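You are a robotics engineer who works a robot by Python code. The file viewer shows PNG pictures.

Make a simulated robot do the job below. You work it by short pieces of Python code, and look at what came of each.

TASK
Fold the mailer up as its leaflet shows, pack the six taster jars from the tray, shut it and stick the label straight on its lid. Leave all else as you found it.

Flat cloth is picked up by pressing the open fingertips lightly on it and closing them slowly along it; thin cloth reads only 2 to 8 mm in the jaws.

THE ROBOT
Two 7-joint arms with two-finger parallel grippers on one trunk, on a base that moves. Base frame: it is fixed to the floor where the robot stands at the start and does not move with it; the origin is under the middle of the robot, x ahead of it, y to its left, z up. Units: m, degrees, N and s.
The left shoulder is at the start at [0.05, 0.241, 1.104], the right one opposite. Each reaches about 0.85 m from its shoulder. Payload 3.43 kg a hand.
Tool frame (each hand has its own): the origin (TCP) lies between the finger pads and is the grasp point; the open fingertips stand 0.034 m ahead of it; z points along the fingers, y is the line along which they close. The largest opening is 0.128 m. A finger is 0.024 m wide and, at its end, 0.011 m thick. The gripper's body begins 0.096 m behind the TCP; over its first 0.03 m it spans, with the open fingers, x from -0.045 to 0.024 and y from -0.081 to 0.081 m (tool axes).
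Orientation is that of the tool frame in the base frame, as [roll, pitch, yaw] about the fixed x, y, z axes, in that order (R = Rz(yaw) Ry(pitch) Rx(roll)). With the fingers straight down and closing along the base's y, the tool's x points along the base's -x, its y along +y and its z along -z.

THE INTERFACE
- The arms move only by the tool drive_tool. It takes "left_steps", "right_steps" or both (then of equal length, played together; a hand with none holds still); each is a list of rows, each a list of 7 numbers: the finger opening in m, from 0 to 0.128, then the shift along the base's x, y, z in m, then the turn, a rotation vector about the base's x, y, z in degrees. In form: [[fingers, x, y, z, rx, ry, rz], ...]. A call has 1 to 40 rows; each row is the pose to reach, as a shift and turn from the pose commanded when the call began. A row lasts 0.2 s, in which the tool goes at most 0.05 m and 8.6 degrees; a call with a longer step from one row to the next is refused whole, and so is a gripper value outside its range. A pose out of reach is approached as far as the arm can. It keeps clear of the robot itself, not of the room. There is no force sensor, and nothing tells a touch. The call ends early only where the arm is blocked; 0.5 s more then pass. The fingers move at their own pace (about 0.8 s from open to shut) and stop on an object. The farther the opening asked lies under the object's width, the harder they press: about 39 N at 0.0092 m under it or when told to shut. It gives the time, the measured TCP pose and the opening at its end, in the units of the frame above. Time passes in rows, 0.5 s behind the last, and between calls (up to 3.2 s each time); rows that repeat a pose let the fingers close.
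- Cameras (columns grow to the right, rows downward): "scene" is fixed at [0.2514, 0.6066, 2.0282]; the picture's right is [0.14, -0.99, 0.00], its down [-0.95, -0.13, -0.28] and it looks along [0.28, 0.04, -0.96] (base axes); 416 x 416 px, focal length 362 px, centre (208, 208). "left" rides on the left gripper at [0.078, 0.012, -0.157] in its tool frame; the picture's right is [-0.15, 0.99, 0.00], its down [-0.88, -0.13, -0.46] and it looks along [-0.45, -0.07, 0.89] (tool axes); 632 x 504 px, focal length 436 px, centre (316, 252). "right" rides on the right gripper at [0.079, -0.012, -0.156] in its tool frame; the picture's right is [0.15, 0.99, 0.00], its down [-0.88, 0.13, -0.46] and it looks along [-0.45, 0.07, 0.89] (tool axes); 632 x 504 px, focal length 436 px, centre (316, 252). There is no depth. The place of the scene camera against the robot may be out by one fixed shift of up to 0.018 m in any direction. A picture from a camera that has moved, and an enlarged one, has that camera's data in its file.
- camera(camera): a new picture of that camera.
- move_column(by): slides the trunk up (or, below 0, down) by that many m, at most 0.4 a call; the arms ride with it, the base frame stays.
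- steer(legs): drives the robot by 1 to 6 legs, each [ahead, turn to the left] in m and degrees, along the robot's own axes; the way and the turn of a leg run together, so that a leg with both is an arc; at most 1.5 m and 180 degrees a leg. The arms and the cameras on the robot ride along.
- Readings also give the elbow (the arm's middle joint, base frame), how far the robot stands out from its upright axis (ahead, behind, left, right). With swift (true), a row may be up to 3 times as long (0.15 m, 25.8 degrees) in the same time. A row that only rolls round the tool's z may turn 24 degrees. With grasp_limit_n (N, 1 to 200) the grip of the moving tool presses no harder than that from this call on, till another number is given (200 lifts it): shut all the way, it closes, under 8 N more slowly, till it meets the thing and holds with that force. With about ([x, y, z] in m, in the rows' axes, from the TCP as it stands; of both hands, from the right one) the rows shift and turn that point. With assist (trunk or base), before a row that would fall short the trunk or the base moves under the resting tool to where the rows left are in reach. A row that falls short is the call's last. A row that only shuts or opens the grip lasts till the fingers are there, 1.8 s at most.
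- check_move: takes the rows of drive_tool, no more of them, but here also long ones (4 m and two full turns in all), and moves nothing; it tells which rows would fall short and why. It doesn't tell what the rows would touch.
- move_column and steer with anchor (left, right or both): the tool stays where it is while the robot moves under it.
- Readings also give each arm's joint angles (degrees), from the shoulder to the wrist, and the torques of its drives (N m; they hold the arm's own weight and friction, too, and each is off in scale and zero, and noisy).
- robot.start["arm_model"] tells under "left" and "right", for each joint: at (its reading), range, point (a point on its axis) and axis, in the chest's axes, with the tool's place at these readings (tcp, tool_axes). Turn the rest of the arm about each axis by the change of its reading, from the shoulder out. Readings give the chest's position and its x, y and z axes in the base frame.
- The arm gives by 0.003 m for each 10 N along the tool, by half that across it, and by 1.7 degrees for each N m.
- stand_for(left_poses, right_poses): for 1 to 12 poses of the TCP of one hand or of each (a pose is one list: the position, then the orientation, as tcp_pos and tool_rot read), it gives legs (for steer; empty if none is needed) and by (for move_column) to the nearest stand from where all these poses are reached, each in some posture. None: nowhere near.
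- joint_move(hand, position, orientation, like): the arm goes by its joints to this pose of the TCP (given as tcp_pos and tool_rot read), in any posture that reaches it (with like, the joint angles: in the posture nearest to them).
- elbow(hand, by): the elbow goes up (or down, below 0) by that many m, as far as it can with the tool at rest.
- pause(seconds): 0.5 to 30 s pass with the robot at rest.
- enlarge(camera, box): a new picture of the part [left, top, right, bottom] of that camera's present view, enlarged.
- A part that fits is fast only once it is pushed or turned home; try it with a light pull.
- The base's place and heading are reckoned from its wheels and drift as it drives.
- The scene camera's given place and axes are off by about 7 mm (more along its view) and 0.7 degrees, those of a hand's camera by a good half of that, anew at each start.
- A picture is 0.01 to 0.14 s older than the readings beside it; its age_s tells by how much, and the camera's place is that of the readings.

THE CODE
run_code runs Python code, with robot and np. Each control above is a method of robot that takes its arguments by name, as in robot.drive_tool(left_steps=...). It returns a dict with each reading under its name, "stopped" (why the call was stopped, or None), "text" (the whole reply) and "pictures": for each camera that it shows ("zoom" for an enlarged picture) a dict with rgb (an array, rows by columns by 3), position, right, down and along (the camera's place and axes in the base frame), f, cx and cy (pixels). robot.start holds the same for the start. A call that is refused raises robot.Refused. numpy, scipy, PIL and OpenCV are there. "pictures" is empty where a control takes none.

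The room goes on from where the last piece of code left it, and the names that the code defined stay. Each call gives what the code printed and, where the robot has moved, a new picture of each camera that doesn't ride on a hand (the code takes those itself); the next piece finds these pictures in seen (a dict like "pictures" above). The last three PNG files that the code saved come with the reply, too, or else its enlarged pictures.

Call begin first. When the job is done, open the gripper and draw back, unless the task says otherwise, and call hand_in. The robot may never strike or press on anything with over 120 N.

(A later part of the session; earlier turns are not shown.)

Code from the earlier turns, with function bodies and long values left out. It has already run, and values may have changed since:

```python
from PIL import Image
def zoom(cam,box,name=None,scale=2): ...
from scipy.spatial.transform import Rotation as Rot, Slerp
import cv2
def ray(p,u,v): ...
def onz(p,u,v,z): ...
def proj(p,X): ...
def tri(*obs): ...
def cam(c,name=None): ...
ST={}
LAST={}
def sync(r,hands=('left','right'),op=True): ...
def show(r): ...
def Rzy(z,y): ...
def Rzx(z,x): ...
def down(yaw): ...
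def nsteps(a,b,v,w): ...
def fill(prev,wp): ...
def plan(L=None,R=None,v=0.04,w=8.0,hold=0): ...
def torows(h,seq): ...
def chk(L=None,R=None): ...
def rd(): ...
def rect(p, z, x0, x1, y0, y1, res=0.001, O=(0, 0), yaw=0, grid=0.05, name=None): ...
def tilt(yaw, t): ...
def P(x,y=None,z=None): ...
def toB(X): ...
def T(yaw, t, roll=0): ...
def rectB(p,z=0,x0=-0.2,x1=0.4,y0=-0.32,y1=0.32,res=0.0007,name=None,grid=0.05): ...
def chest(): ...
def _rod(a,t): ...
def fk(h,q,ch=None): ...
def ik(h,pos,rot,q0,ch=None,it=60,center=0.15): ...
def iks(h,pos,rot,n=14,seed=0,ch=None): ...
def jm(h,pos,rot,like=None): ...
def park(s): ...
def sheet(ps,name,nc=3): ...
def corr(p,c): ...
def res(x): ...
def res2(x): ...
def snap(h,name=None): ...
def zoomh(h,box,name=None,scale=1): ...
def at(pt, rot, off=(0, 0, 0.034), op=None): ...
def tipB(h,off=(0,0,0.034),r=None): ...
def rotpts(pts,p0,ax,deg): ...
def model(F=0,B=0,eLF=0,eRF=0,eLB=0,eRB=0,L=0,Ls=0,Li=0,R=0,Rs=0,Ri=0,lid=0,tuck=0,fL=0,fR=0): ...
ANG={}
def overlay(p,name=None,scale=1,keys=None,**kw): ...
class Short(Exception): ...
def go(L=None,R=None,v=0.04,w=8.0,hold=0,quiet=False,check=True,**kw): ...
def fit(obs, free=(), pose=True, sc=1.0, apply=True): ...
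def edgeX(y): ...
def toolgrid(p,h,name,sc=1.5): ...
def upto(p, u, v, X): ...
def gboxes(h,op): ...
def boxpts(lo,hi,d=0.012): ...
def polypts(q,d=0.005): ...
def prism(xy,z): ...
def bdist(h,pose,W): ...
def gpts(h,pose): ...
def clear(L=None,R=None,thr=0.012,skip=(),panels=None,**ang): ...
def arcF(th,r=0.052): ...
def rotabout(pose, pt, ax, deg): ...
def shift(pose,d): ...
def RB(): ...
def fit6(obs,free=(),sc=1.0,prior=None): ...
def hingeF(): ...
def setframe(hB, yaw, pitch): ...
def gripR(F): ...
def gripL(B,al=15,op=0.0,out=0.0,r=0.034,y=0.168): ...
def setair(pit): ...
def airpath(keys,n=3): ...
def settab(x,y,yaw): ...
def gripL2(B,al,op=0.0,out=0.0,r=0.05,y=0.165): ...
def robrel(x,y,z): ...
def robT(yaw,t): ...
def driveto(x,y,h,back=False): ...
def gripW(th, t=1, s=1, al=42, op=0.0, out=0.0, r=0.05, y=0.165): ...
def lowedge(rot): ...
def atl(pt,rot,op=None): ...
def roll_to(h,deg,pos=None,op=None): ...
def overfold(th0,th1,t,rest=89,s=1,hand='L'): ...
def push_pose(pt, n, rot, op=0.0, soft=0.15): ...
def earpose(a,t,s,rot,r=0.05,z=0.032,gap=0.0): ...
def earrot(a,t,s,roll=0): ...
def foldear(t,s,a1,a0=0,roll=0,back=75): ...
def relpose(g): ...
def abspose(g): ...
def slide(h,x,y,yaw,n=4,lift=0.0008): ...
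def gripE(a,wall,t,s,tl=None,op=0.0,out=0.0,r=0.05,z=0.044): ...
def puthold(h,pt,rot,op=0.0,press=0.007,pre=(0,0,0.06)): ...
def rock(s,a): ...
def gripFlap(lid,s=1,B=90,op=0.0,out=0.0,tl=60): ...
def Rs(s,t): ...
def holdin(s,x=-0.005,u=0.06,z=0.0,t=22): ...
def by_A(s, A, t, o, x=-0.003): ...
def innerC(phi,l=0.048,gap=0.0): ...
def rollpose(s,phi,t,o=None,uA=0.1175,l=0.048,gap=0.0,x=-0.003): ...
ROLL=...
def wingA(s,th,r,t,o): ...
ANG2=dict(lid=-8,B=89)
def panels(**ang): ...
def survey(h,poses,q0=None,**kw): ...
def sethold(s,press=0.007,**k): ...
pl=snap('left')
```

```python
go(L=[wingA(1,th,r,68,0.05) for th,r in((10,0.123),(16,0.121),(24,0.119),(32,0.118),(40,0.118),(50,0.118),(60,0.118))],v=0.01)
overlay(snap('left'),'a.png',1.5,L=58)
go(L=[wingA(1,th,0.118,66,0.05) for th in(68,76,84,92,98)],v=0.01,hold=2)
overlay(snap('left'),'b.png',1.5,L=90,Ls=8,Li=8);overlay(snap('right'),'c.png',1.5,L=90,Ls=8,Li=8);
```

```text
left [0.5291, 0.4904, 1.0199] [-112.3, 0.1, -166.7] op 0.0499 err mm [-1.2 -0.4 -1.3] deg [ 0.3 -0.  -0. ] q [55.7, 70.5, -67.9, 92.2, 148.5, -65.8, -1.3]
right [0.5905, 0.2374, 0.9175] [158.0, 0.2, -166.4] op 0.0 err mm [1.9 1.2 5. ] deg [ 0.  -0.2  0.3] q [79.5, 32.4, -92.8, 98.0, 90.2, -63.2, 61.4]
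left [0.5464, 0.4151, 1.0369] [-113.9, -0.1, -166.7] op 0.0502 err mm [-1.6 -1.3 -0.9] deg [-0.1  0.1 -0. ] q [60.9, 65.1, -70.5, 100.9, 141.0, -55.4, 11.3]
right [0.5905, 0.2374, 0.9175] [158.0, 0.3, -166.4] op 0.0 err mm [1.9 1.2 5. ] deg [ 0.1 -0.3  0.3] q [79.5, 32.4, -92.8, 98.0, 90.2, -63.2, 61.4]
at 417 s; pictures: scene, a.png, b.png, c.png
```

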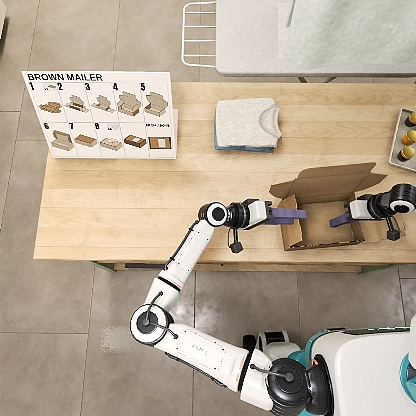

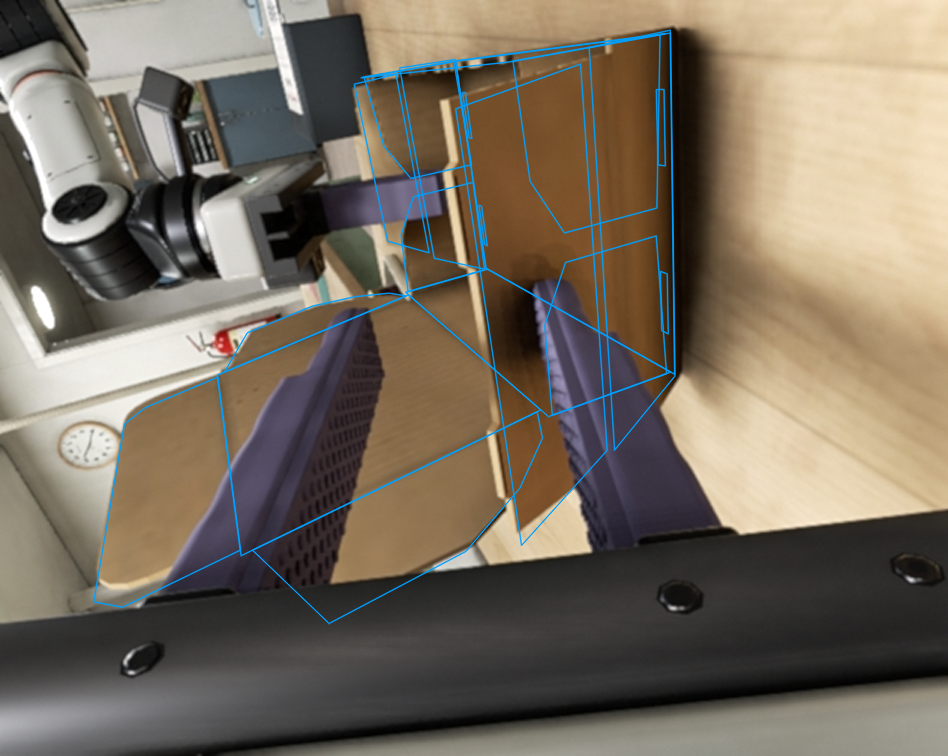

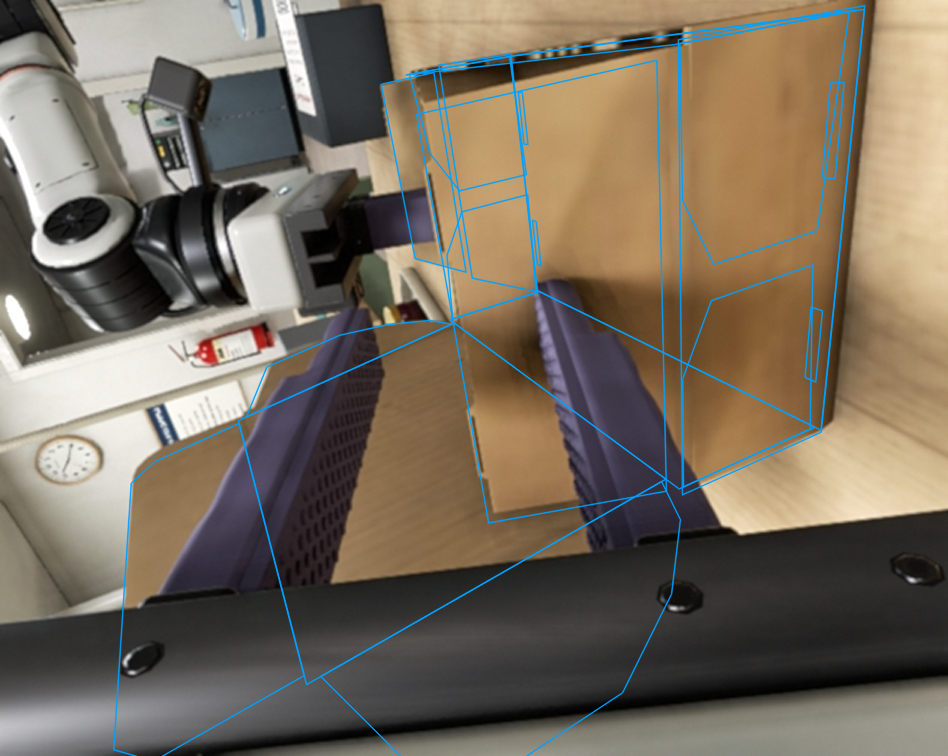

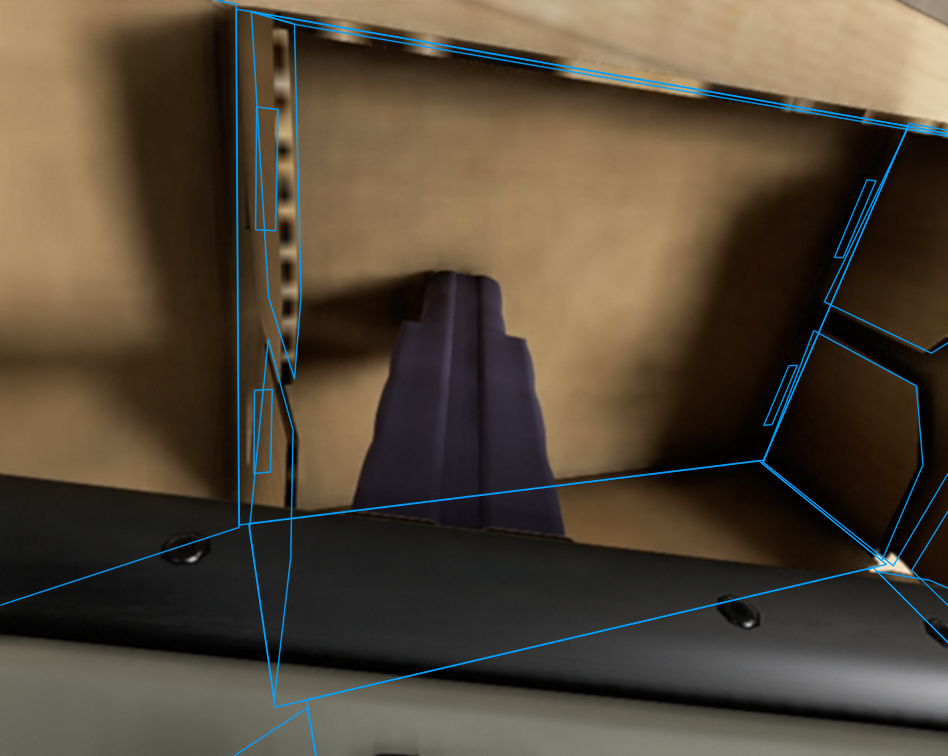

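```python
def wingU(s,th,t=64,o=0.06,gap=0.0,r=0.1235):  # upper finger's back corner on the straight wing
    a=np.radians(th);C=np.array([0.1155,0])+r*np.array([np.cos(a),np.sin(a)])+(0.0018+gap)*np.array([np.sin(a),-np.cos(a)])
    tr=np.radians(t);w=np.array([-np.cos(tr),np.sin(tr)]);return by_A(s,C-(o+0.011)*w,t,o)
go(L=[wingA(1,th,0.118,66,0.05) for th in(85,70,55,45)],v=0.015,quiet=True)
go(L=[by_A(1,(0.245,0.085),66,0.05)],v=0.02,quiet=True)
overlay(snap('left'),'a.png',1.5,L=55,Ls=3,Li=3)
go(L=[wingU(1,42,gap=0.012)],v=0.02,quiet=True)
overlay(snap('left'),'b.png',1.5,L=55,Ls=3,Li=3);
```

```text
at 421 s; pictures: scene, a.png, b.png
```

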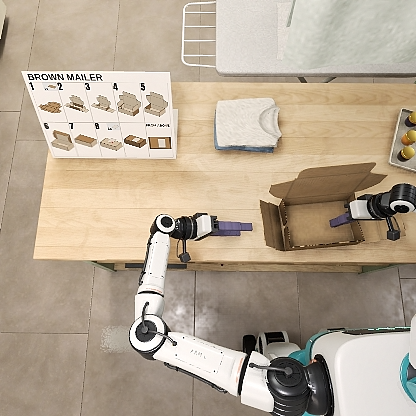

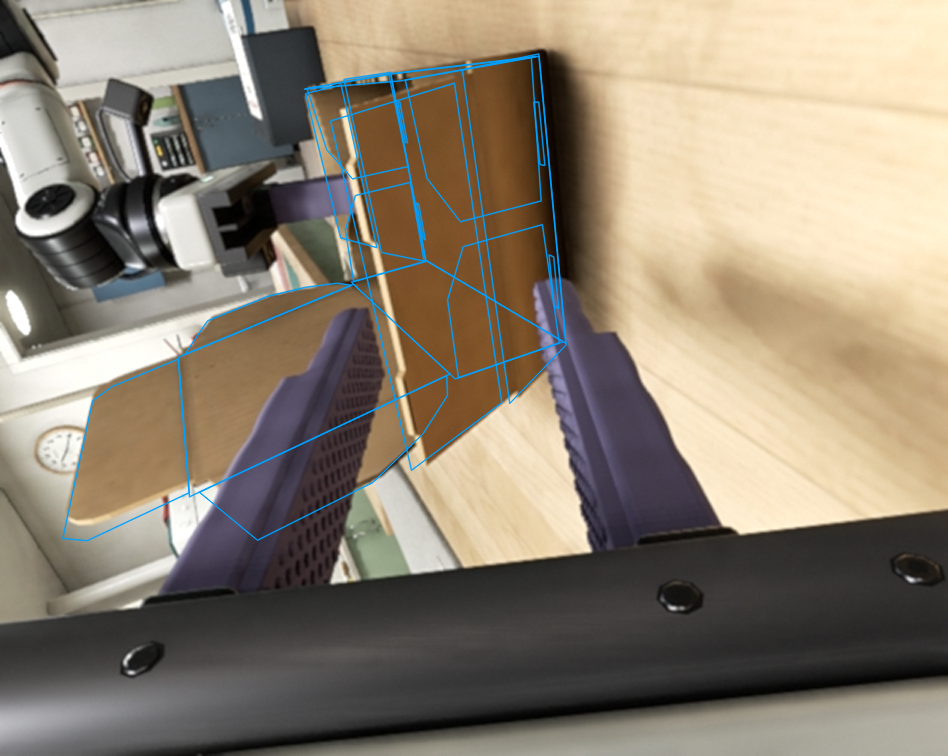

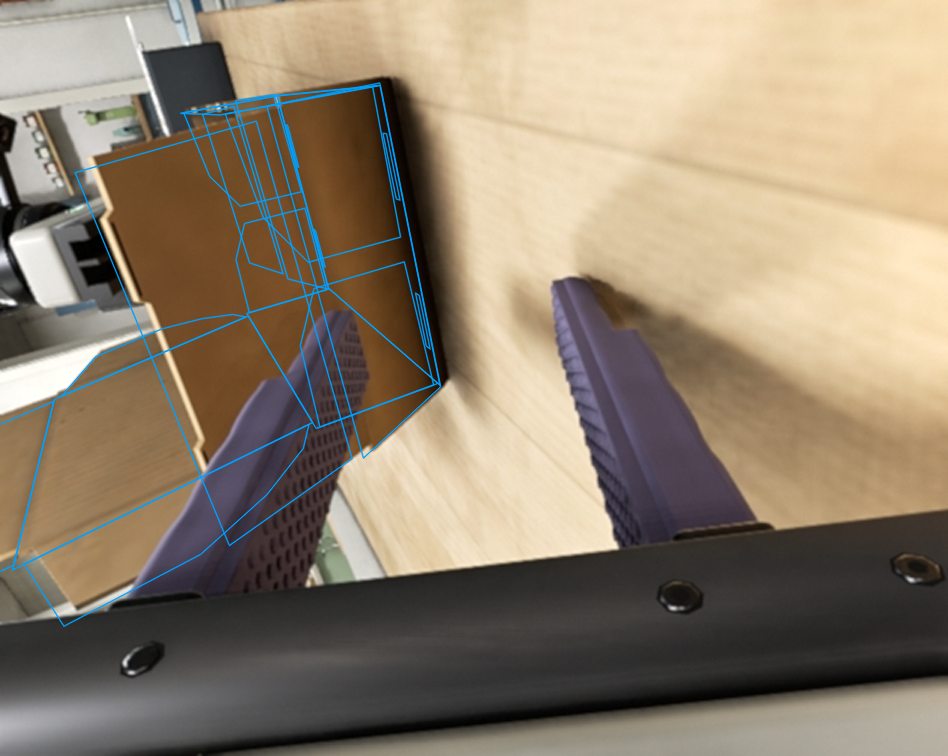

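```python
go(L=[wingU(1,th) for th in(52,62,72,82,90)]+[rollpose(1,*k) for k in ROLL[1:4]],v=0.008,w=4)
overlay(snap('left'),'a.png',1.5,L=90,Ls=22,Li=23)
def rollto(s,keys,**kw):
    key='L' if s>0 else 'R';h='left' if s>0 else 'right';wp=[];o=ST[h][2]
    return go(**{key:[rollpose(s,*k,**kw) for k in keys]},v=0.008,w=4,hold=1)
# one fixed opening through the middle of the roll
go(L=[rollpose(1,ph,t,0.0617) for ph,t in((60,43),(75,34),(90,27),(100,23))],v=0.008,w=4,hold=1)
overlay(snap('left'),'b.png',1.5,L=90,Ls=50,Li=50);zoom('scene',[246,155,416,290],'c.png');
```

```text
left [0.5446, 0.4212, 0.9896] [-126.9, 0.0, -166.8] op 0.0616 err mm [-2.4  0.6 -0.4] deg [-0.1 -0.  -0.1] q [64.4, 63.3, -75.2, 102.3, 125.5, -55.4, 21.7]
right [0.5906, 0.2374, 0.9175] [158.0, 0.3, -166.4] op 0.0 err mm [2.  1.2 5. ] deg [ 0.1 -0.3  0.3] q [79.5, 32.4, -92.8, 98.0, 90.2, -63.1, 61.4]
left [0.5499, 0.3997, 0.9698] [-156.7, 0.0, -166.5] op 0.0619 err mm [-2.  -0.  -0.1] deg [-0.3 -0.1  0.2] q [83.2, 49.6, -88.7, 106.8, 97.4, -68.0, 56.3]
right [0.5906, 0.2374, 0.9175] [157.9, 0.3, -166.4] op 0.0 err mm [2.  1.2 5. ] deg [ 0.2 -0.3  0.3] q [79.6, 32.4, -92.7, 98.1, 90.3, -63.3, 61.5]
at 429 s; pictures: scene, a.png, b.png, c.png
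```

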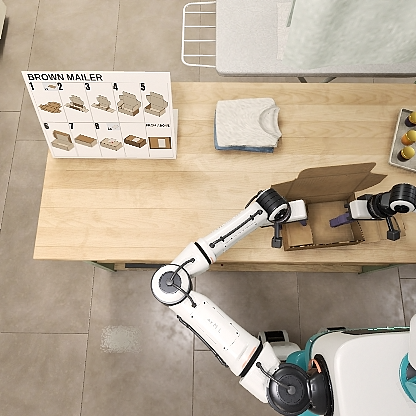

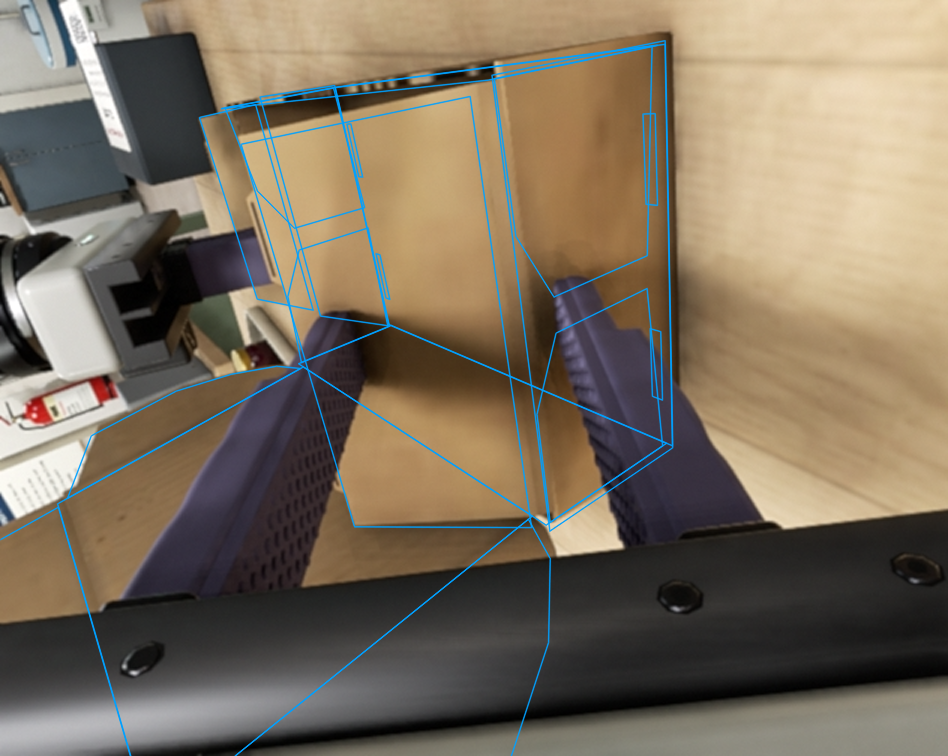

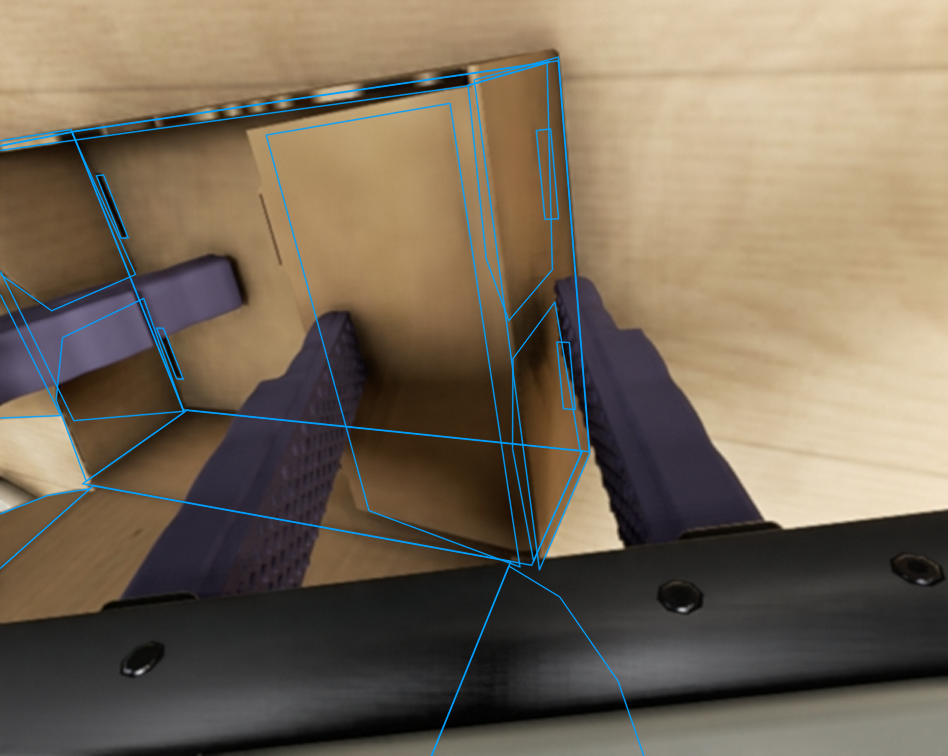

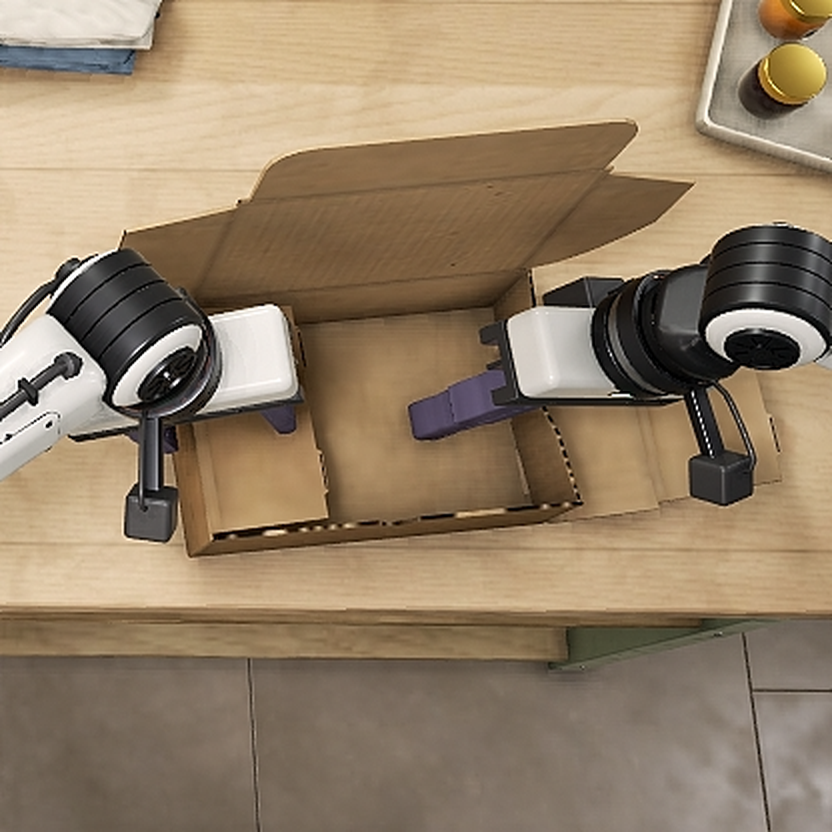

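```python
def stepwise(s,poses,n=2,hold=1):
    key='L' if s>0 else 'R';h='left' if s>0 else 'right';wp=[];cur=ST[h]
    for g in poses:
        for i in range(1,n+1):
            t=i/n;wp.append((cur[0]*(1-t)+g[0]*t,Rot.from_rotvec((g[1]*cur[1].inv()).as_rotvec()*t)*cur[1],g[2]))
        wp+=[g]*hold;cur=g
    return go(**{key:wp},v=0.05,w=8.5,hold=1)
stepwise(1,[rollpose(1,ph,t) for ph,t in((112,16),(124,12),(136,8),(148,4),(158,3))])
overlay(snap('left'),'a.png',1.5,L=90,Ls=79,Li=79);snap('right','b.png')
```

```text
left [0.5503, 0.3996, 0.9432] [-176.7, 0.1, -166.5] op 0.028 err mm [-1.5 -0.8 -0.4] deg [-0.3 -0.2  0.2] q [87.6, 36.6, -95.4, 103.2, 87.7, -80.7, 68.6]
right [0.5907, 0.2373, 0.9175] [157.9, 0.3, -166.5] op 0.0 err mm [2.1 1.1 5. ] deg [ 0.2 -0.3  0.2] q [79.6, 32.4, -92.7, 98.1, 90.3, -63.3, 61.5]
at 433 s; pictures: scene, a.png, b.png
```

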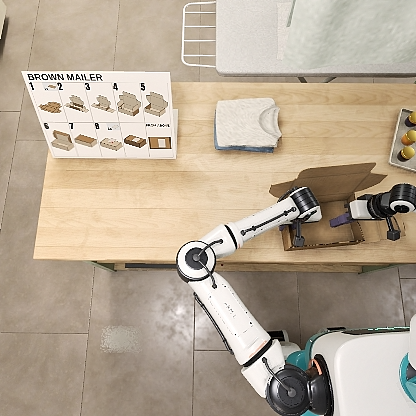

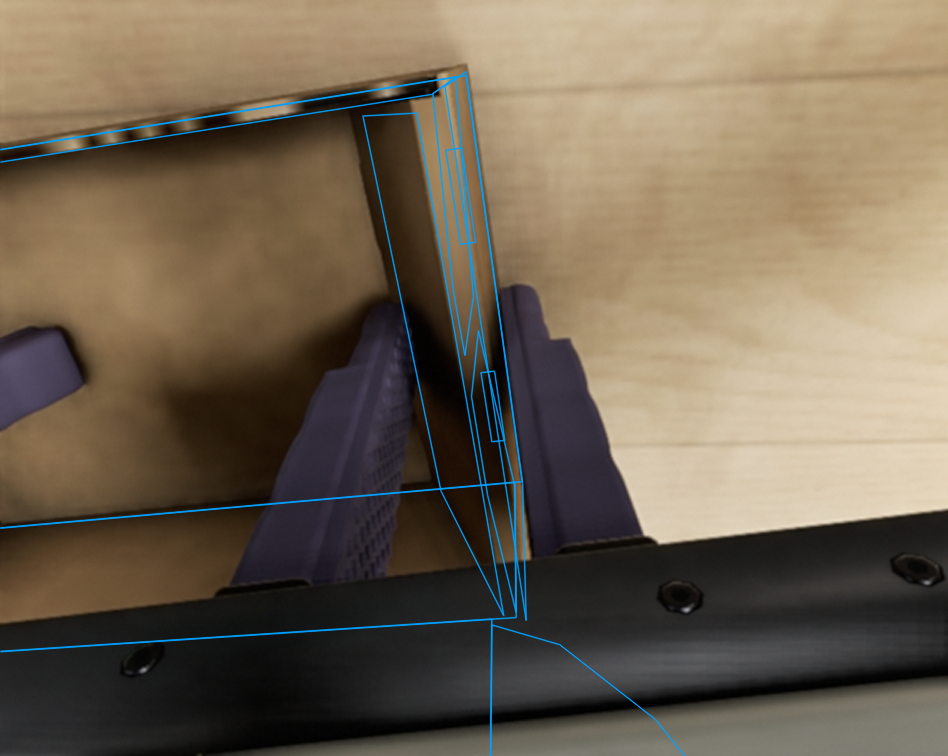

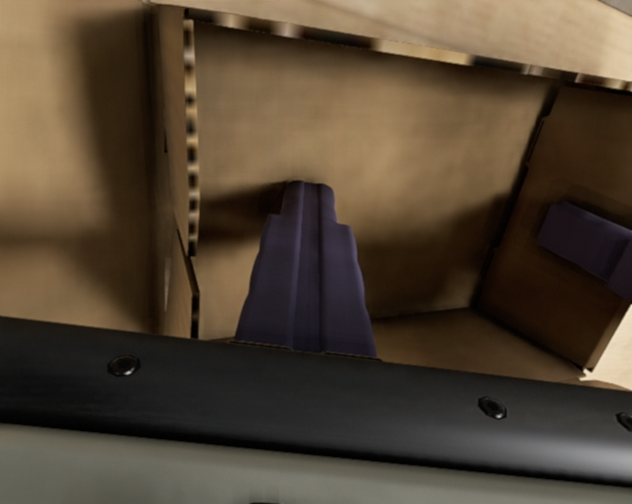

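```python
stepwise(1,[rollpose(1,ph,t) for ph,t in((165,2),(172,1),(180,0))],hold=2)
snap('left','a.png');zoomh('right',[450,60,632,340],'b.png');
```

```text
left [0.5488, 0.4021, 0.9423] [-178.4, -0.1, -166.6] op 0.0212 err mm [-1.3 -5.2  3.3] deg [-1.6 -0.3  0.1] q [87.8, 35.9, -95.8, 102.7, 87.4, -82.0, 68.7]
right [0.5898, 0.2363, 0.9187] [157.8, 0.5, -166.5] op 0.0 err mm [1.2 0.1 6.2] deg [ 0.3 -0.4  0.2] q [79.6, 32.5, -92.7, 98.2, 90.1, -63.1, 61.6]
at 436 s; pictures: scene, a.png, b.png
```

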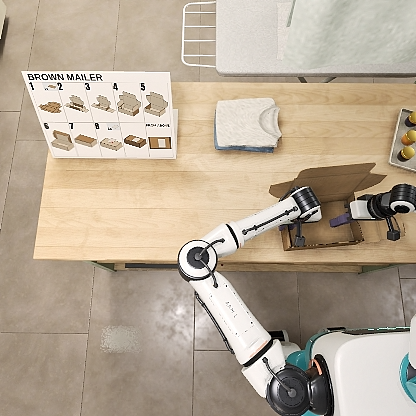

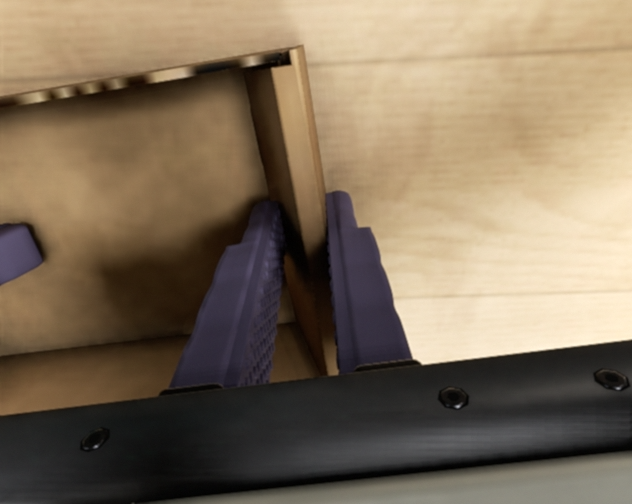

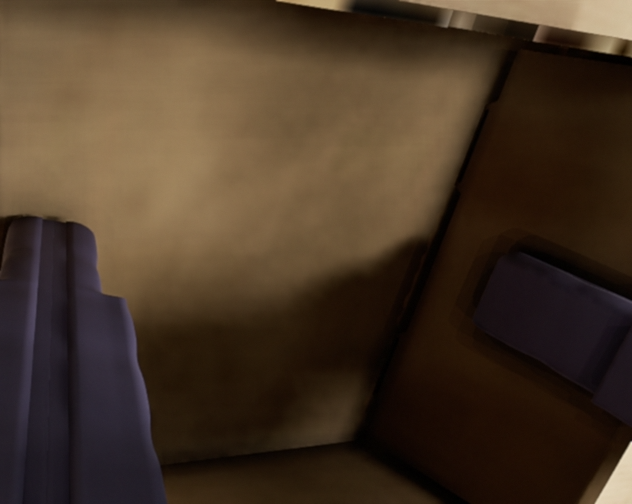

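```python
def vpose(s,o,z,uA=0.1175,t=0): return by_A(s,(uA,z),t,o)
r=go(L=[vpose(1,0.027,0.026)],hold=3,grasp_limit_n=15)
zoomh('left',[200,30,400,230],'a.png')
for o,z in((0.0225,0.027),(0.018,0.028),(0.0135,0.029)):
    r=go(L=[vpose(1,o,z)],hold=3,grasp_limit_n=15,quiet=True)
    print(o,r['left_opening'],toB(r['left_tcp_pos'])-toB(ST['left'][0]))
zoomh('left',[200,30,400,230],'b.png');zoomh('right',[450,60,632,340],'c.png');
```

```text
left [0.5506, 0.4007, 0.9436] [-179.9, 0.0, -166.4] op 0.0279 err mm [-1.4  1.6 -0.4] deg [-0.1 -0.   0.3] q [88.2, 34.4, -96.0, 102.3, 87.0, -83.3, 70.1]
right [0.5898, 0.2363, 0.9186] [157.9, 0.4, -166.5] op 0.0 err mm [1.2 0.1 6.1] deg [ 0.2 -0.4  0.2] q [79.6, 32.5, -92.7, 98.3, 90.2, -63.2, 61.6]
0.0225 0.0234 [-0.0011  0.0001 -0.0021]
0.018 0.0211 [-0.001   0.0002 -0.0012]
0.0135 0.0199 [-0.0025 -0.0018 -0.0014]
at 441 s; pictures: scene, a.png, b.png, c.png
```

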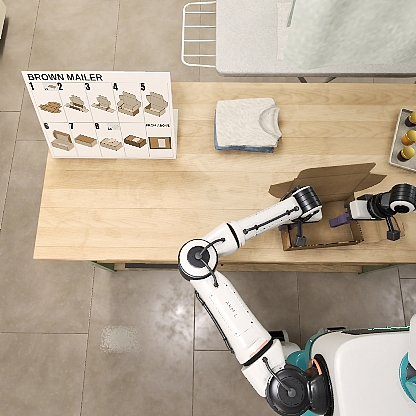

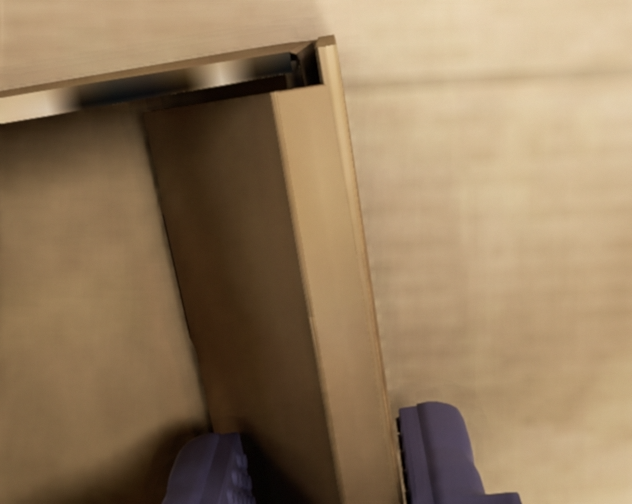

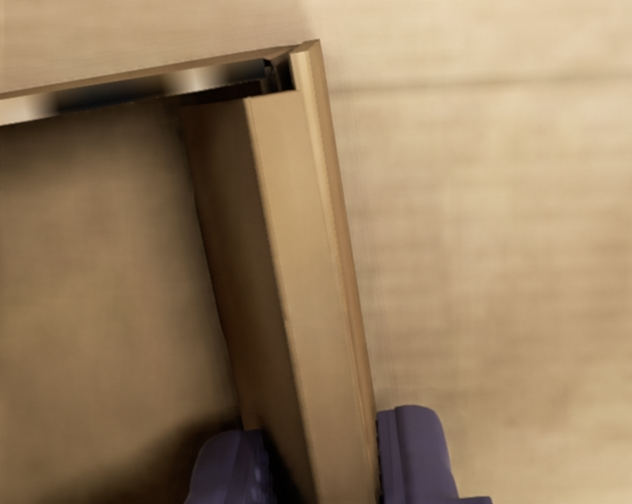

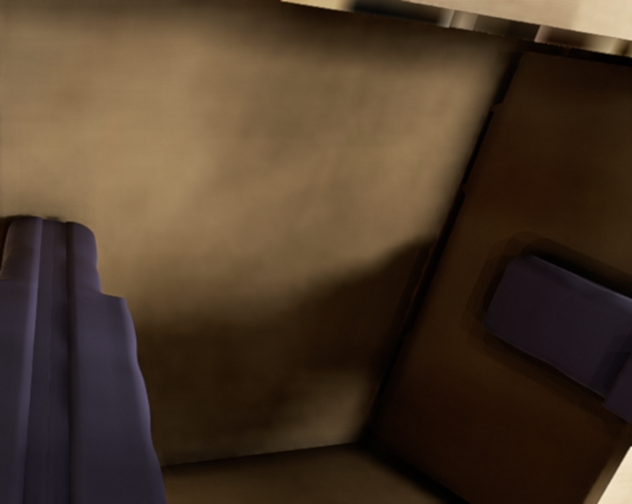

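```python
def bright(p,name,g=0.55,sc=1.5,keys=None,**kw):
    q=dict(p);a=p['rgb'].astype(float)/255;a=a/np.percentile(a,99);q['rgb']=(np.clip(a,0,1)**g*255).astype(np.uint8)
    if keys: overlay(q,name,sc,keys,**kw)
    else: Image.fromarray(cv2.resize(q['rgb'],None,fx=sc,fy=sc,interpolation=cv2.INTER_CUBIC)).save(name)
z1=zoomh('right',[490,85,600,173]);bright(z1,'a.png')
z2=zoomh('right',[450,190,560,320]);bright(z2,'b.png')
z3=zoomh('left',[220,30,326,115]);bright(z3,'c.png')
```

```text
at 441 s; pictures: a.png, b.png, c.png
```

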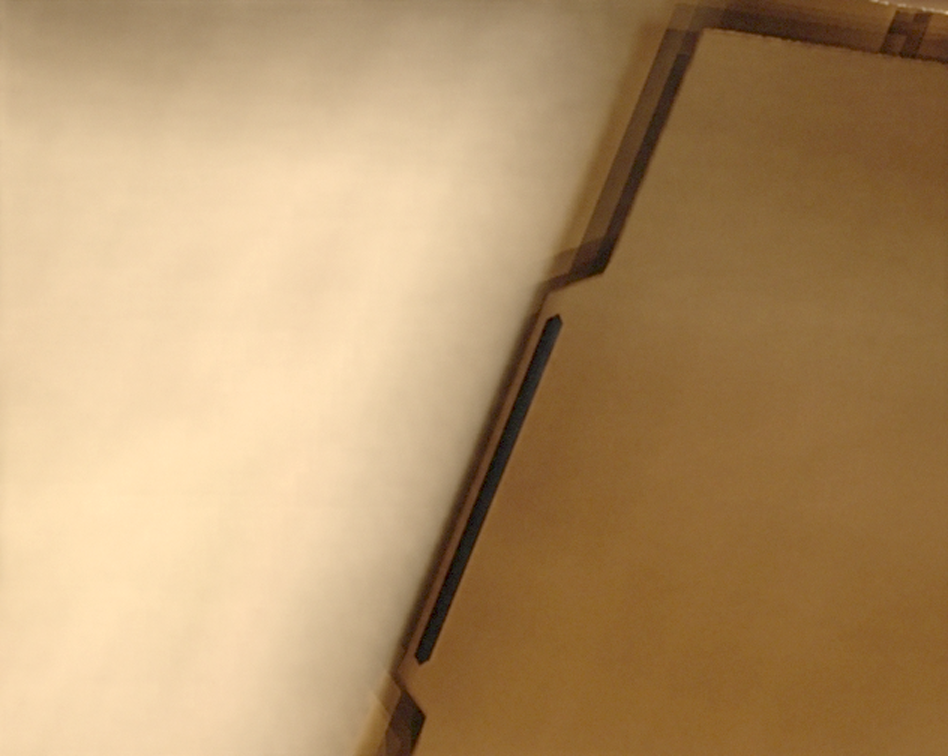

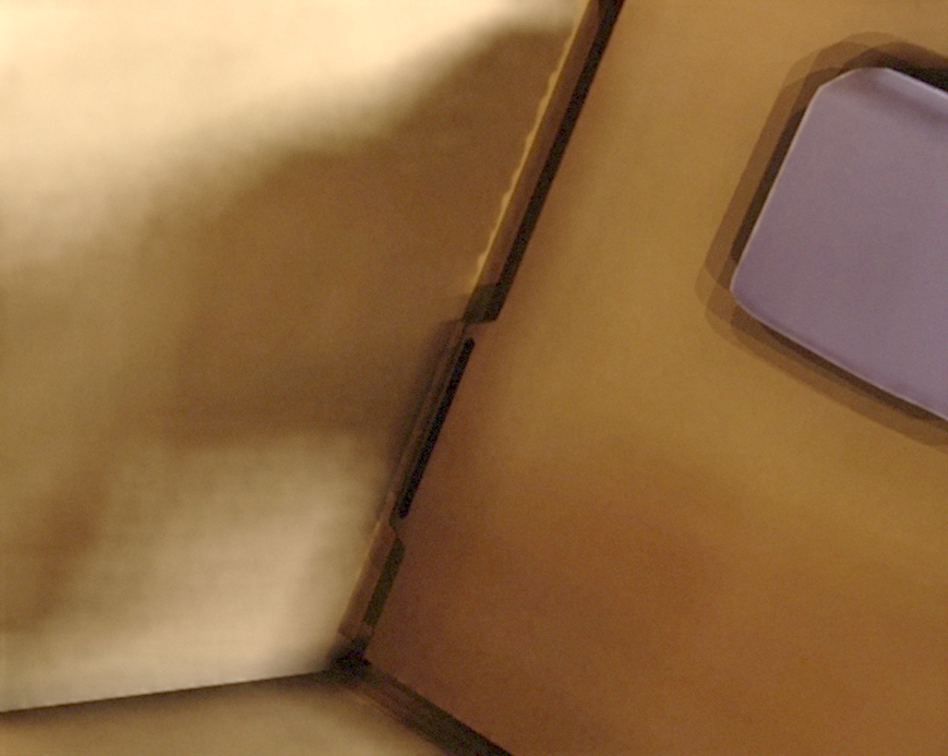

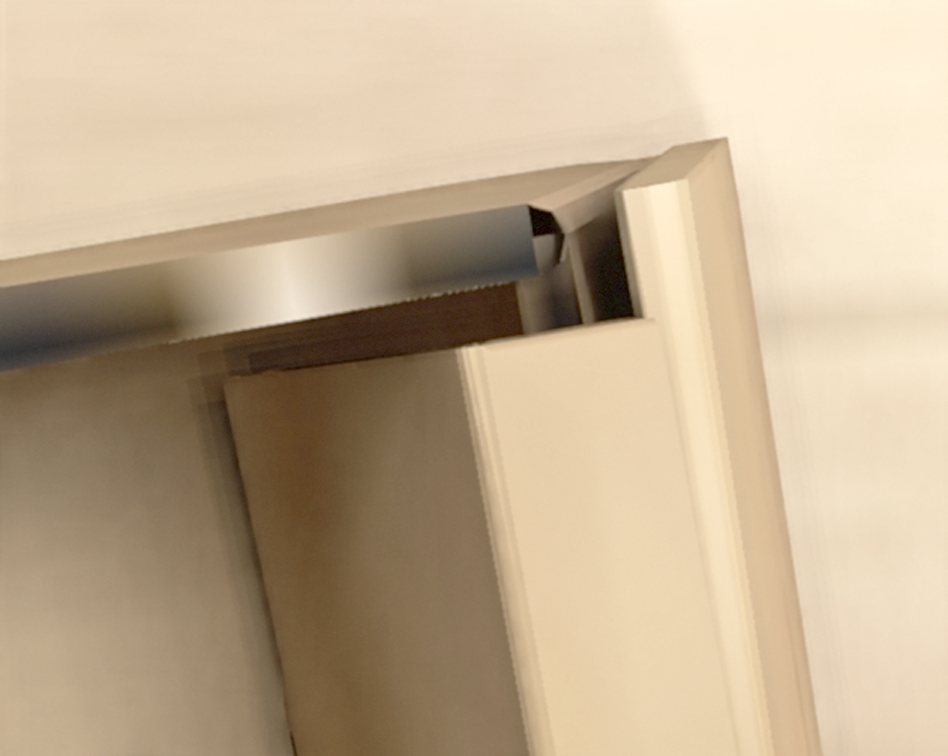

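```python
def sq(s,oreal,z,t,ocmd=0.006,uA=0.1175):
    g=by_A(s,(uA,z),t,oreal);return (g[0],g[1],ocmd)
for t,o in((0,0.020),(3,0.019),(6,0.018),(8,0.017)):
    r=go(L=[sq(1,o,0.027,t)],hold=2,grasp_limit_n=22,quiet=True,w=2)
    print(t,r['left_opening'],toB(r['left_tcp_pos'])-toB(ST['left'][0]),r['left_tool_rot'])
z1=zoomh('right',[490,85,600,173]);bright(z1,'a.png')
z3=zoomh('left',[220,30,400,173]);bright(z3,'c.png')
```

```text
0 0.0195 [-0.0032  0.001   0.001 ] [-179.4, -0.1, -166.5]
3 0.0167 [-0.0021  0.0014  0.0004] [-177.3, -0.2, -166.6]
6 0.0141 [-0.0021  0.0018 -0.0007] [-174.4, 0.1, -166.6]
8 0.013 [-0.0013  0.001   0.0006] [-173.0, 0.2, -166.4]
at 445 s; pictures: scene, a.png, c.png
```

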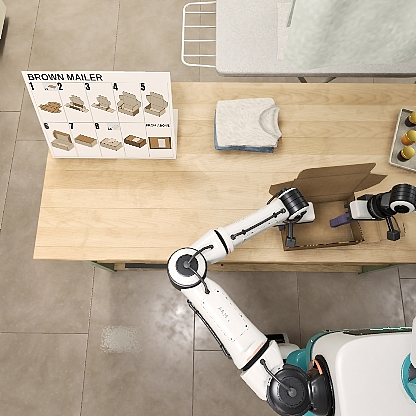

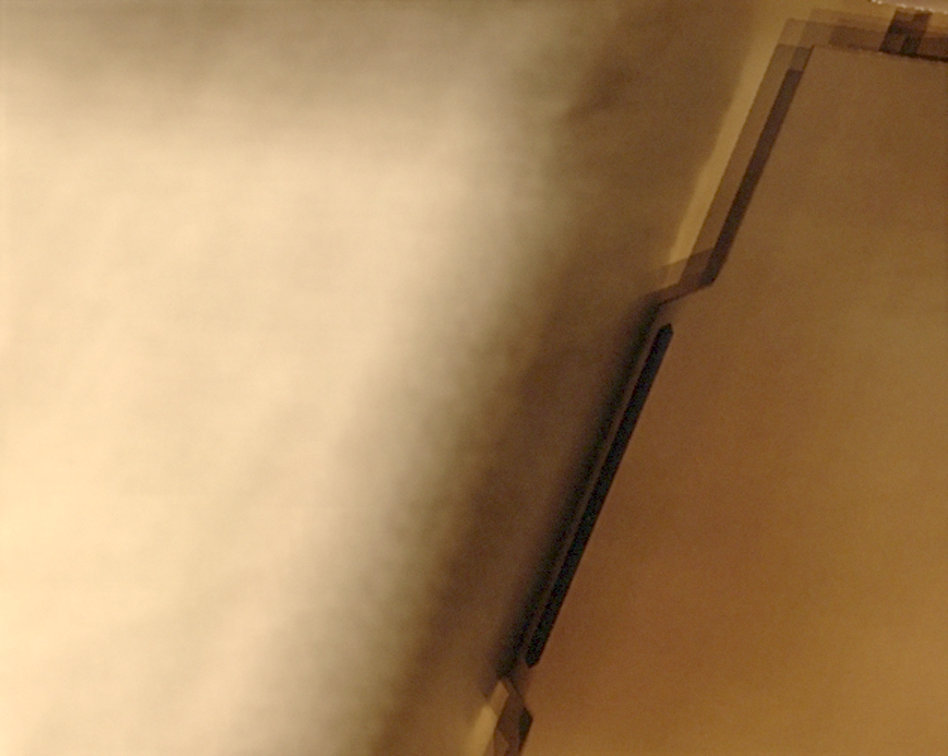

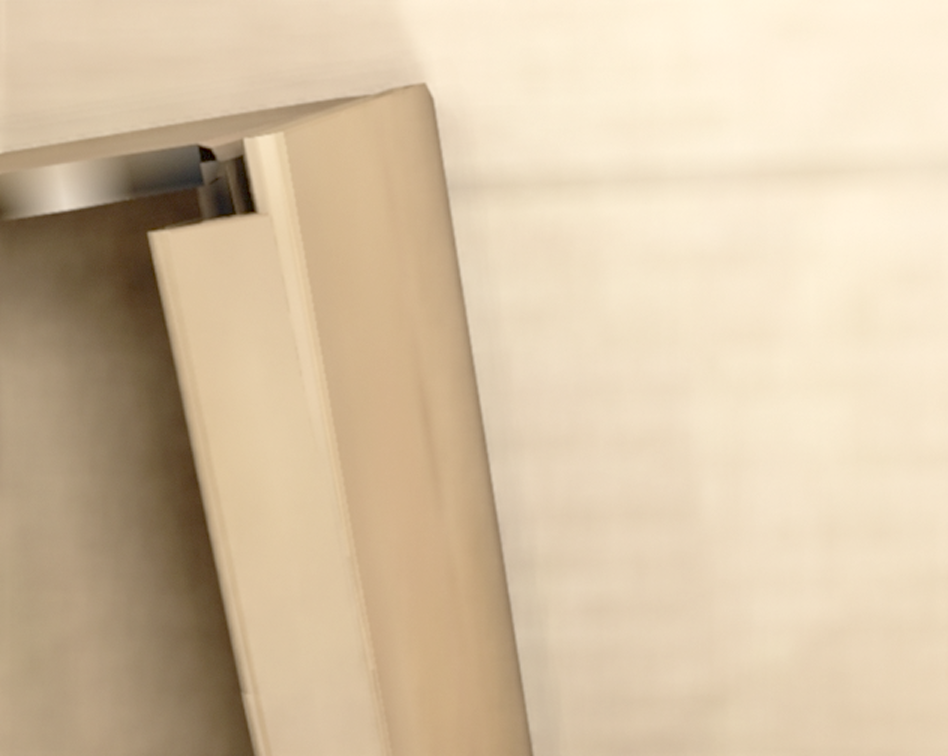

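```python
go(L=[sq(1,0.017,0.027,7,0.017)],hold=2,quiet=True)
go(L=[sq(1,0.017,0.025,-2,0.017)],hold=1,quiet=True,w=3)
for t,o in((-2,0.014),(0,0.012),(2,0.011)):
    r=go(L=[sq(1,o,0.025,t,0.003)],hold=3,grasp_limit_n=22,quiet=True,w=2)
    print(t,r['left_opening'],toB(r['left_tcp_pos'])-toB(ST['left'][0]),r['left_tool_rot'])
z1=zoomh('right',[490,85,600,173]);bright(z1,'a.png')
z2=zoomh('right',[450,190,560,320]);bright(z2,'b.png')
z3=zoomh('left',[220,30,400,173]);bright(z3,'c.png')
```

```text
-2 0.0131 [-0.0007 -0.001  -0.0008] [179.2, 0.2, -166.6]
0 0.0091 [-0.     -0.     -0.0007] [-179.8, 0.0, -166.5]
2 0.0089 [-0.0013 -0.0001 -0.0012] [-179.4, 0.0, -166.4]
at 450 s; pictures: scene, a.png, b.png, c.png
```

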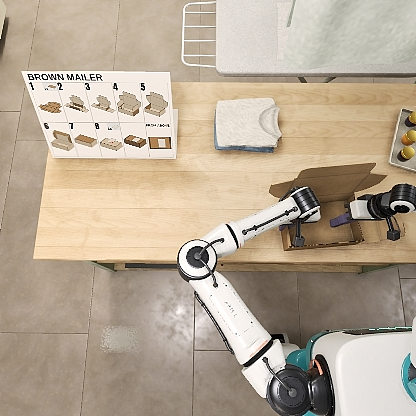

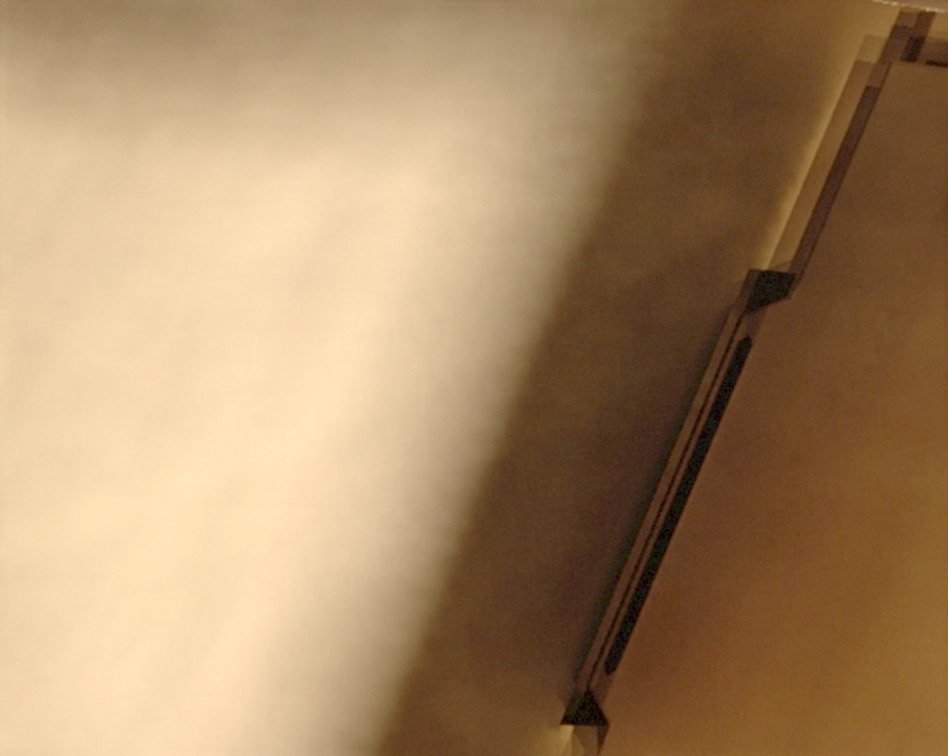

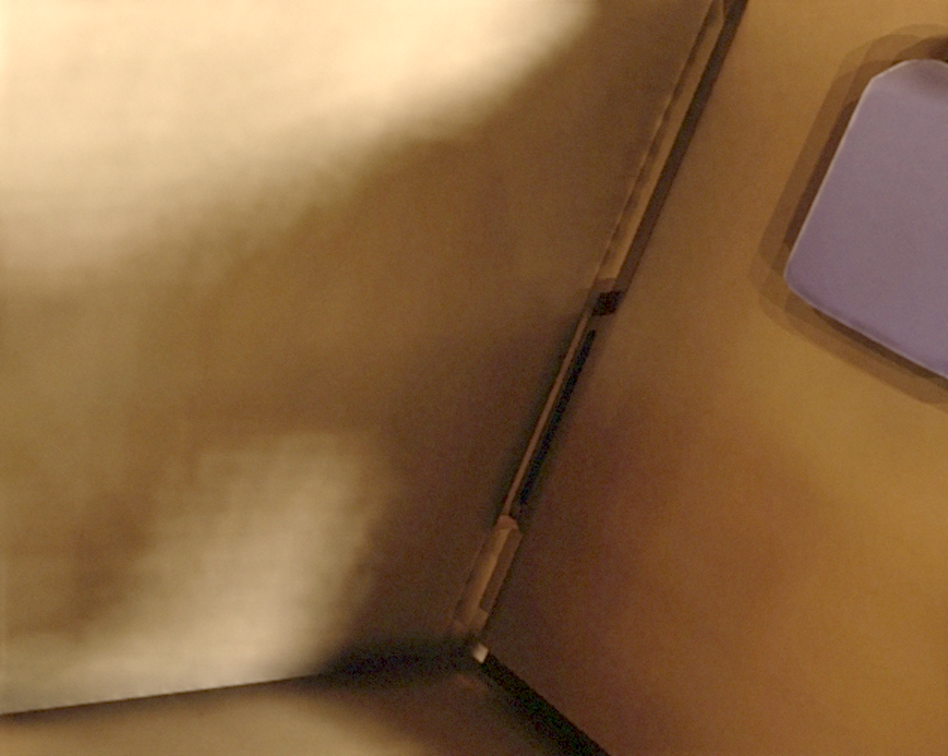

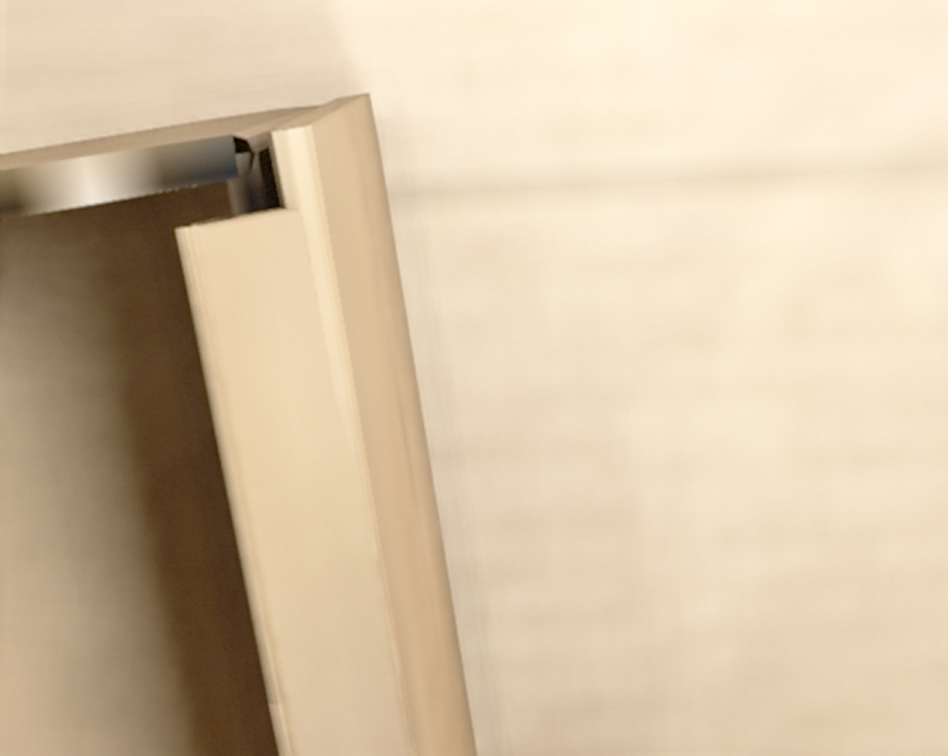

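```python
for z in(0.024,0.021,0.018,0.015):
    r=go(L=[sq(1,0.0095,z,0,0.003)],hold=1,grasp_limit_n=12,quiet=True,w=2)
    print(z,r['left_opening'],toB(r['left_tcp_pos'])-toB(ST['left'][0]),r['left_tool_rot'])
z1=zoomh('right',[490,85,600,173]);bright(z1,'a.png')
z2=zoomh('right',[450,190,560,320]);bright(z2,'b.png')
```

```text
0.024 0.009 [-0.0013  0.0003 -0.    ] [-180.0, 0.0, -166.6]
0.021 0.009 [-0.0013  0.0003  0.0029] [-180.0, 0.0, -166.6]
0.018 0.0091 [-0.0005 -0.0006  0.0064] [-180.0, 0.3, -166.6]
0.015 0.0095 [-0.0022 -0.0006  0.0075] [179.9, 0.4, -166.5]
at 452 s; pictures: scene, a.png, b.png
```

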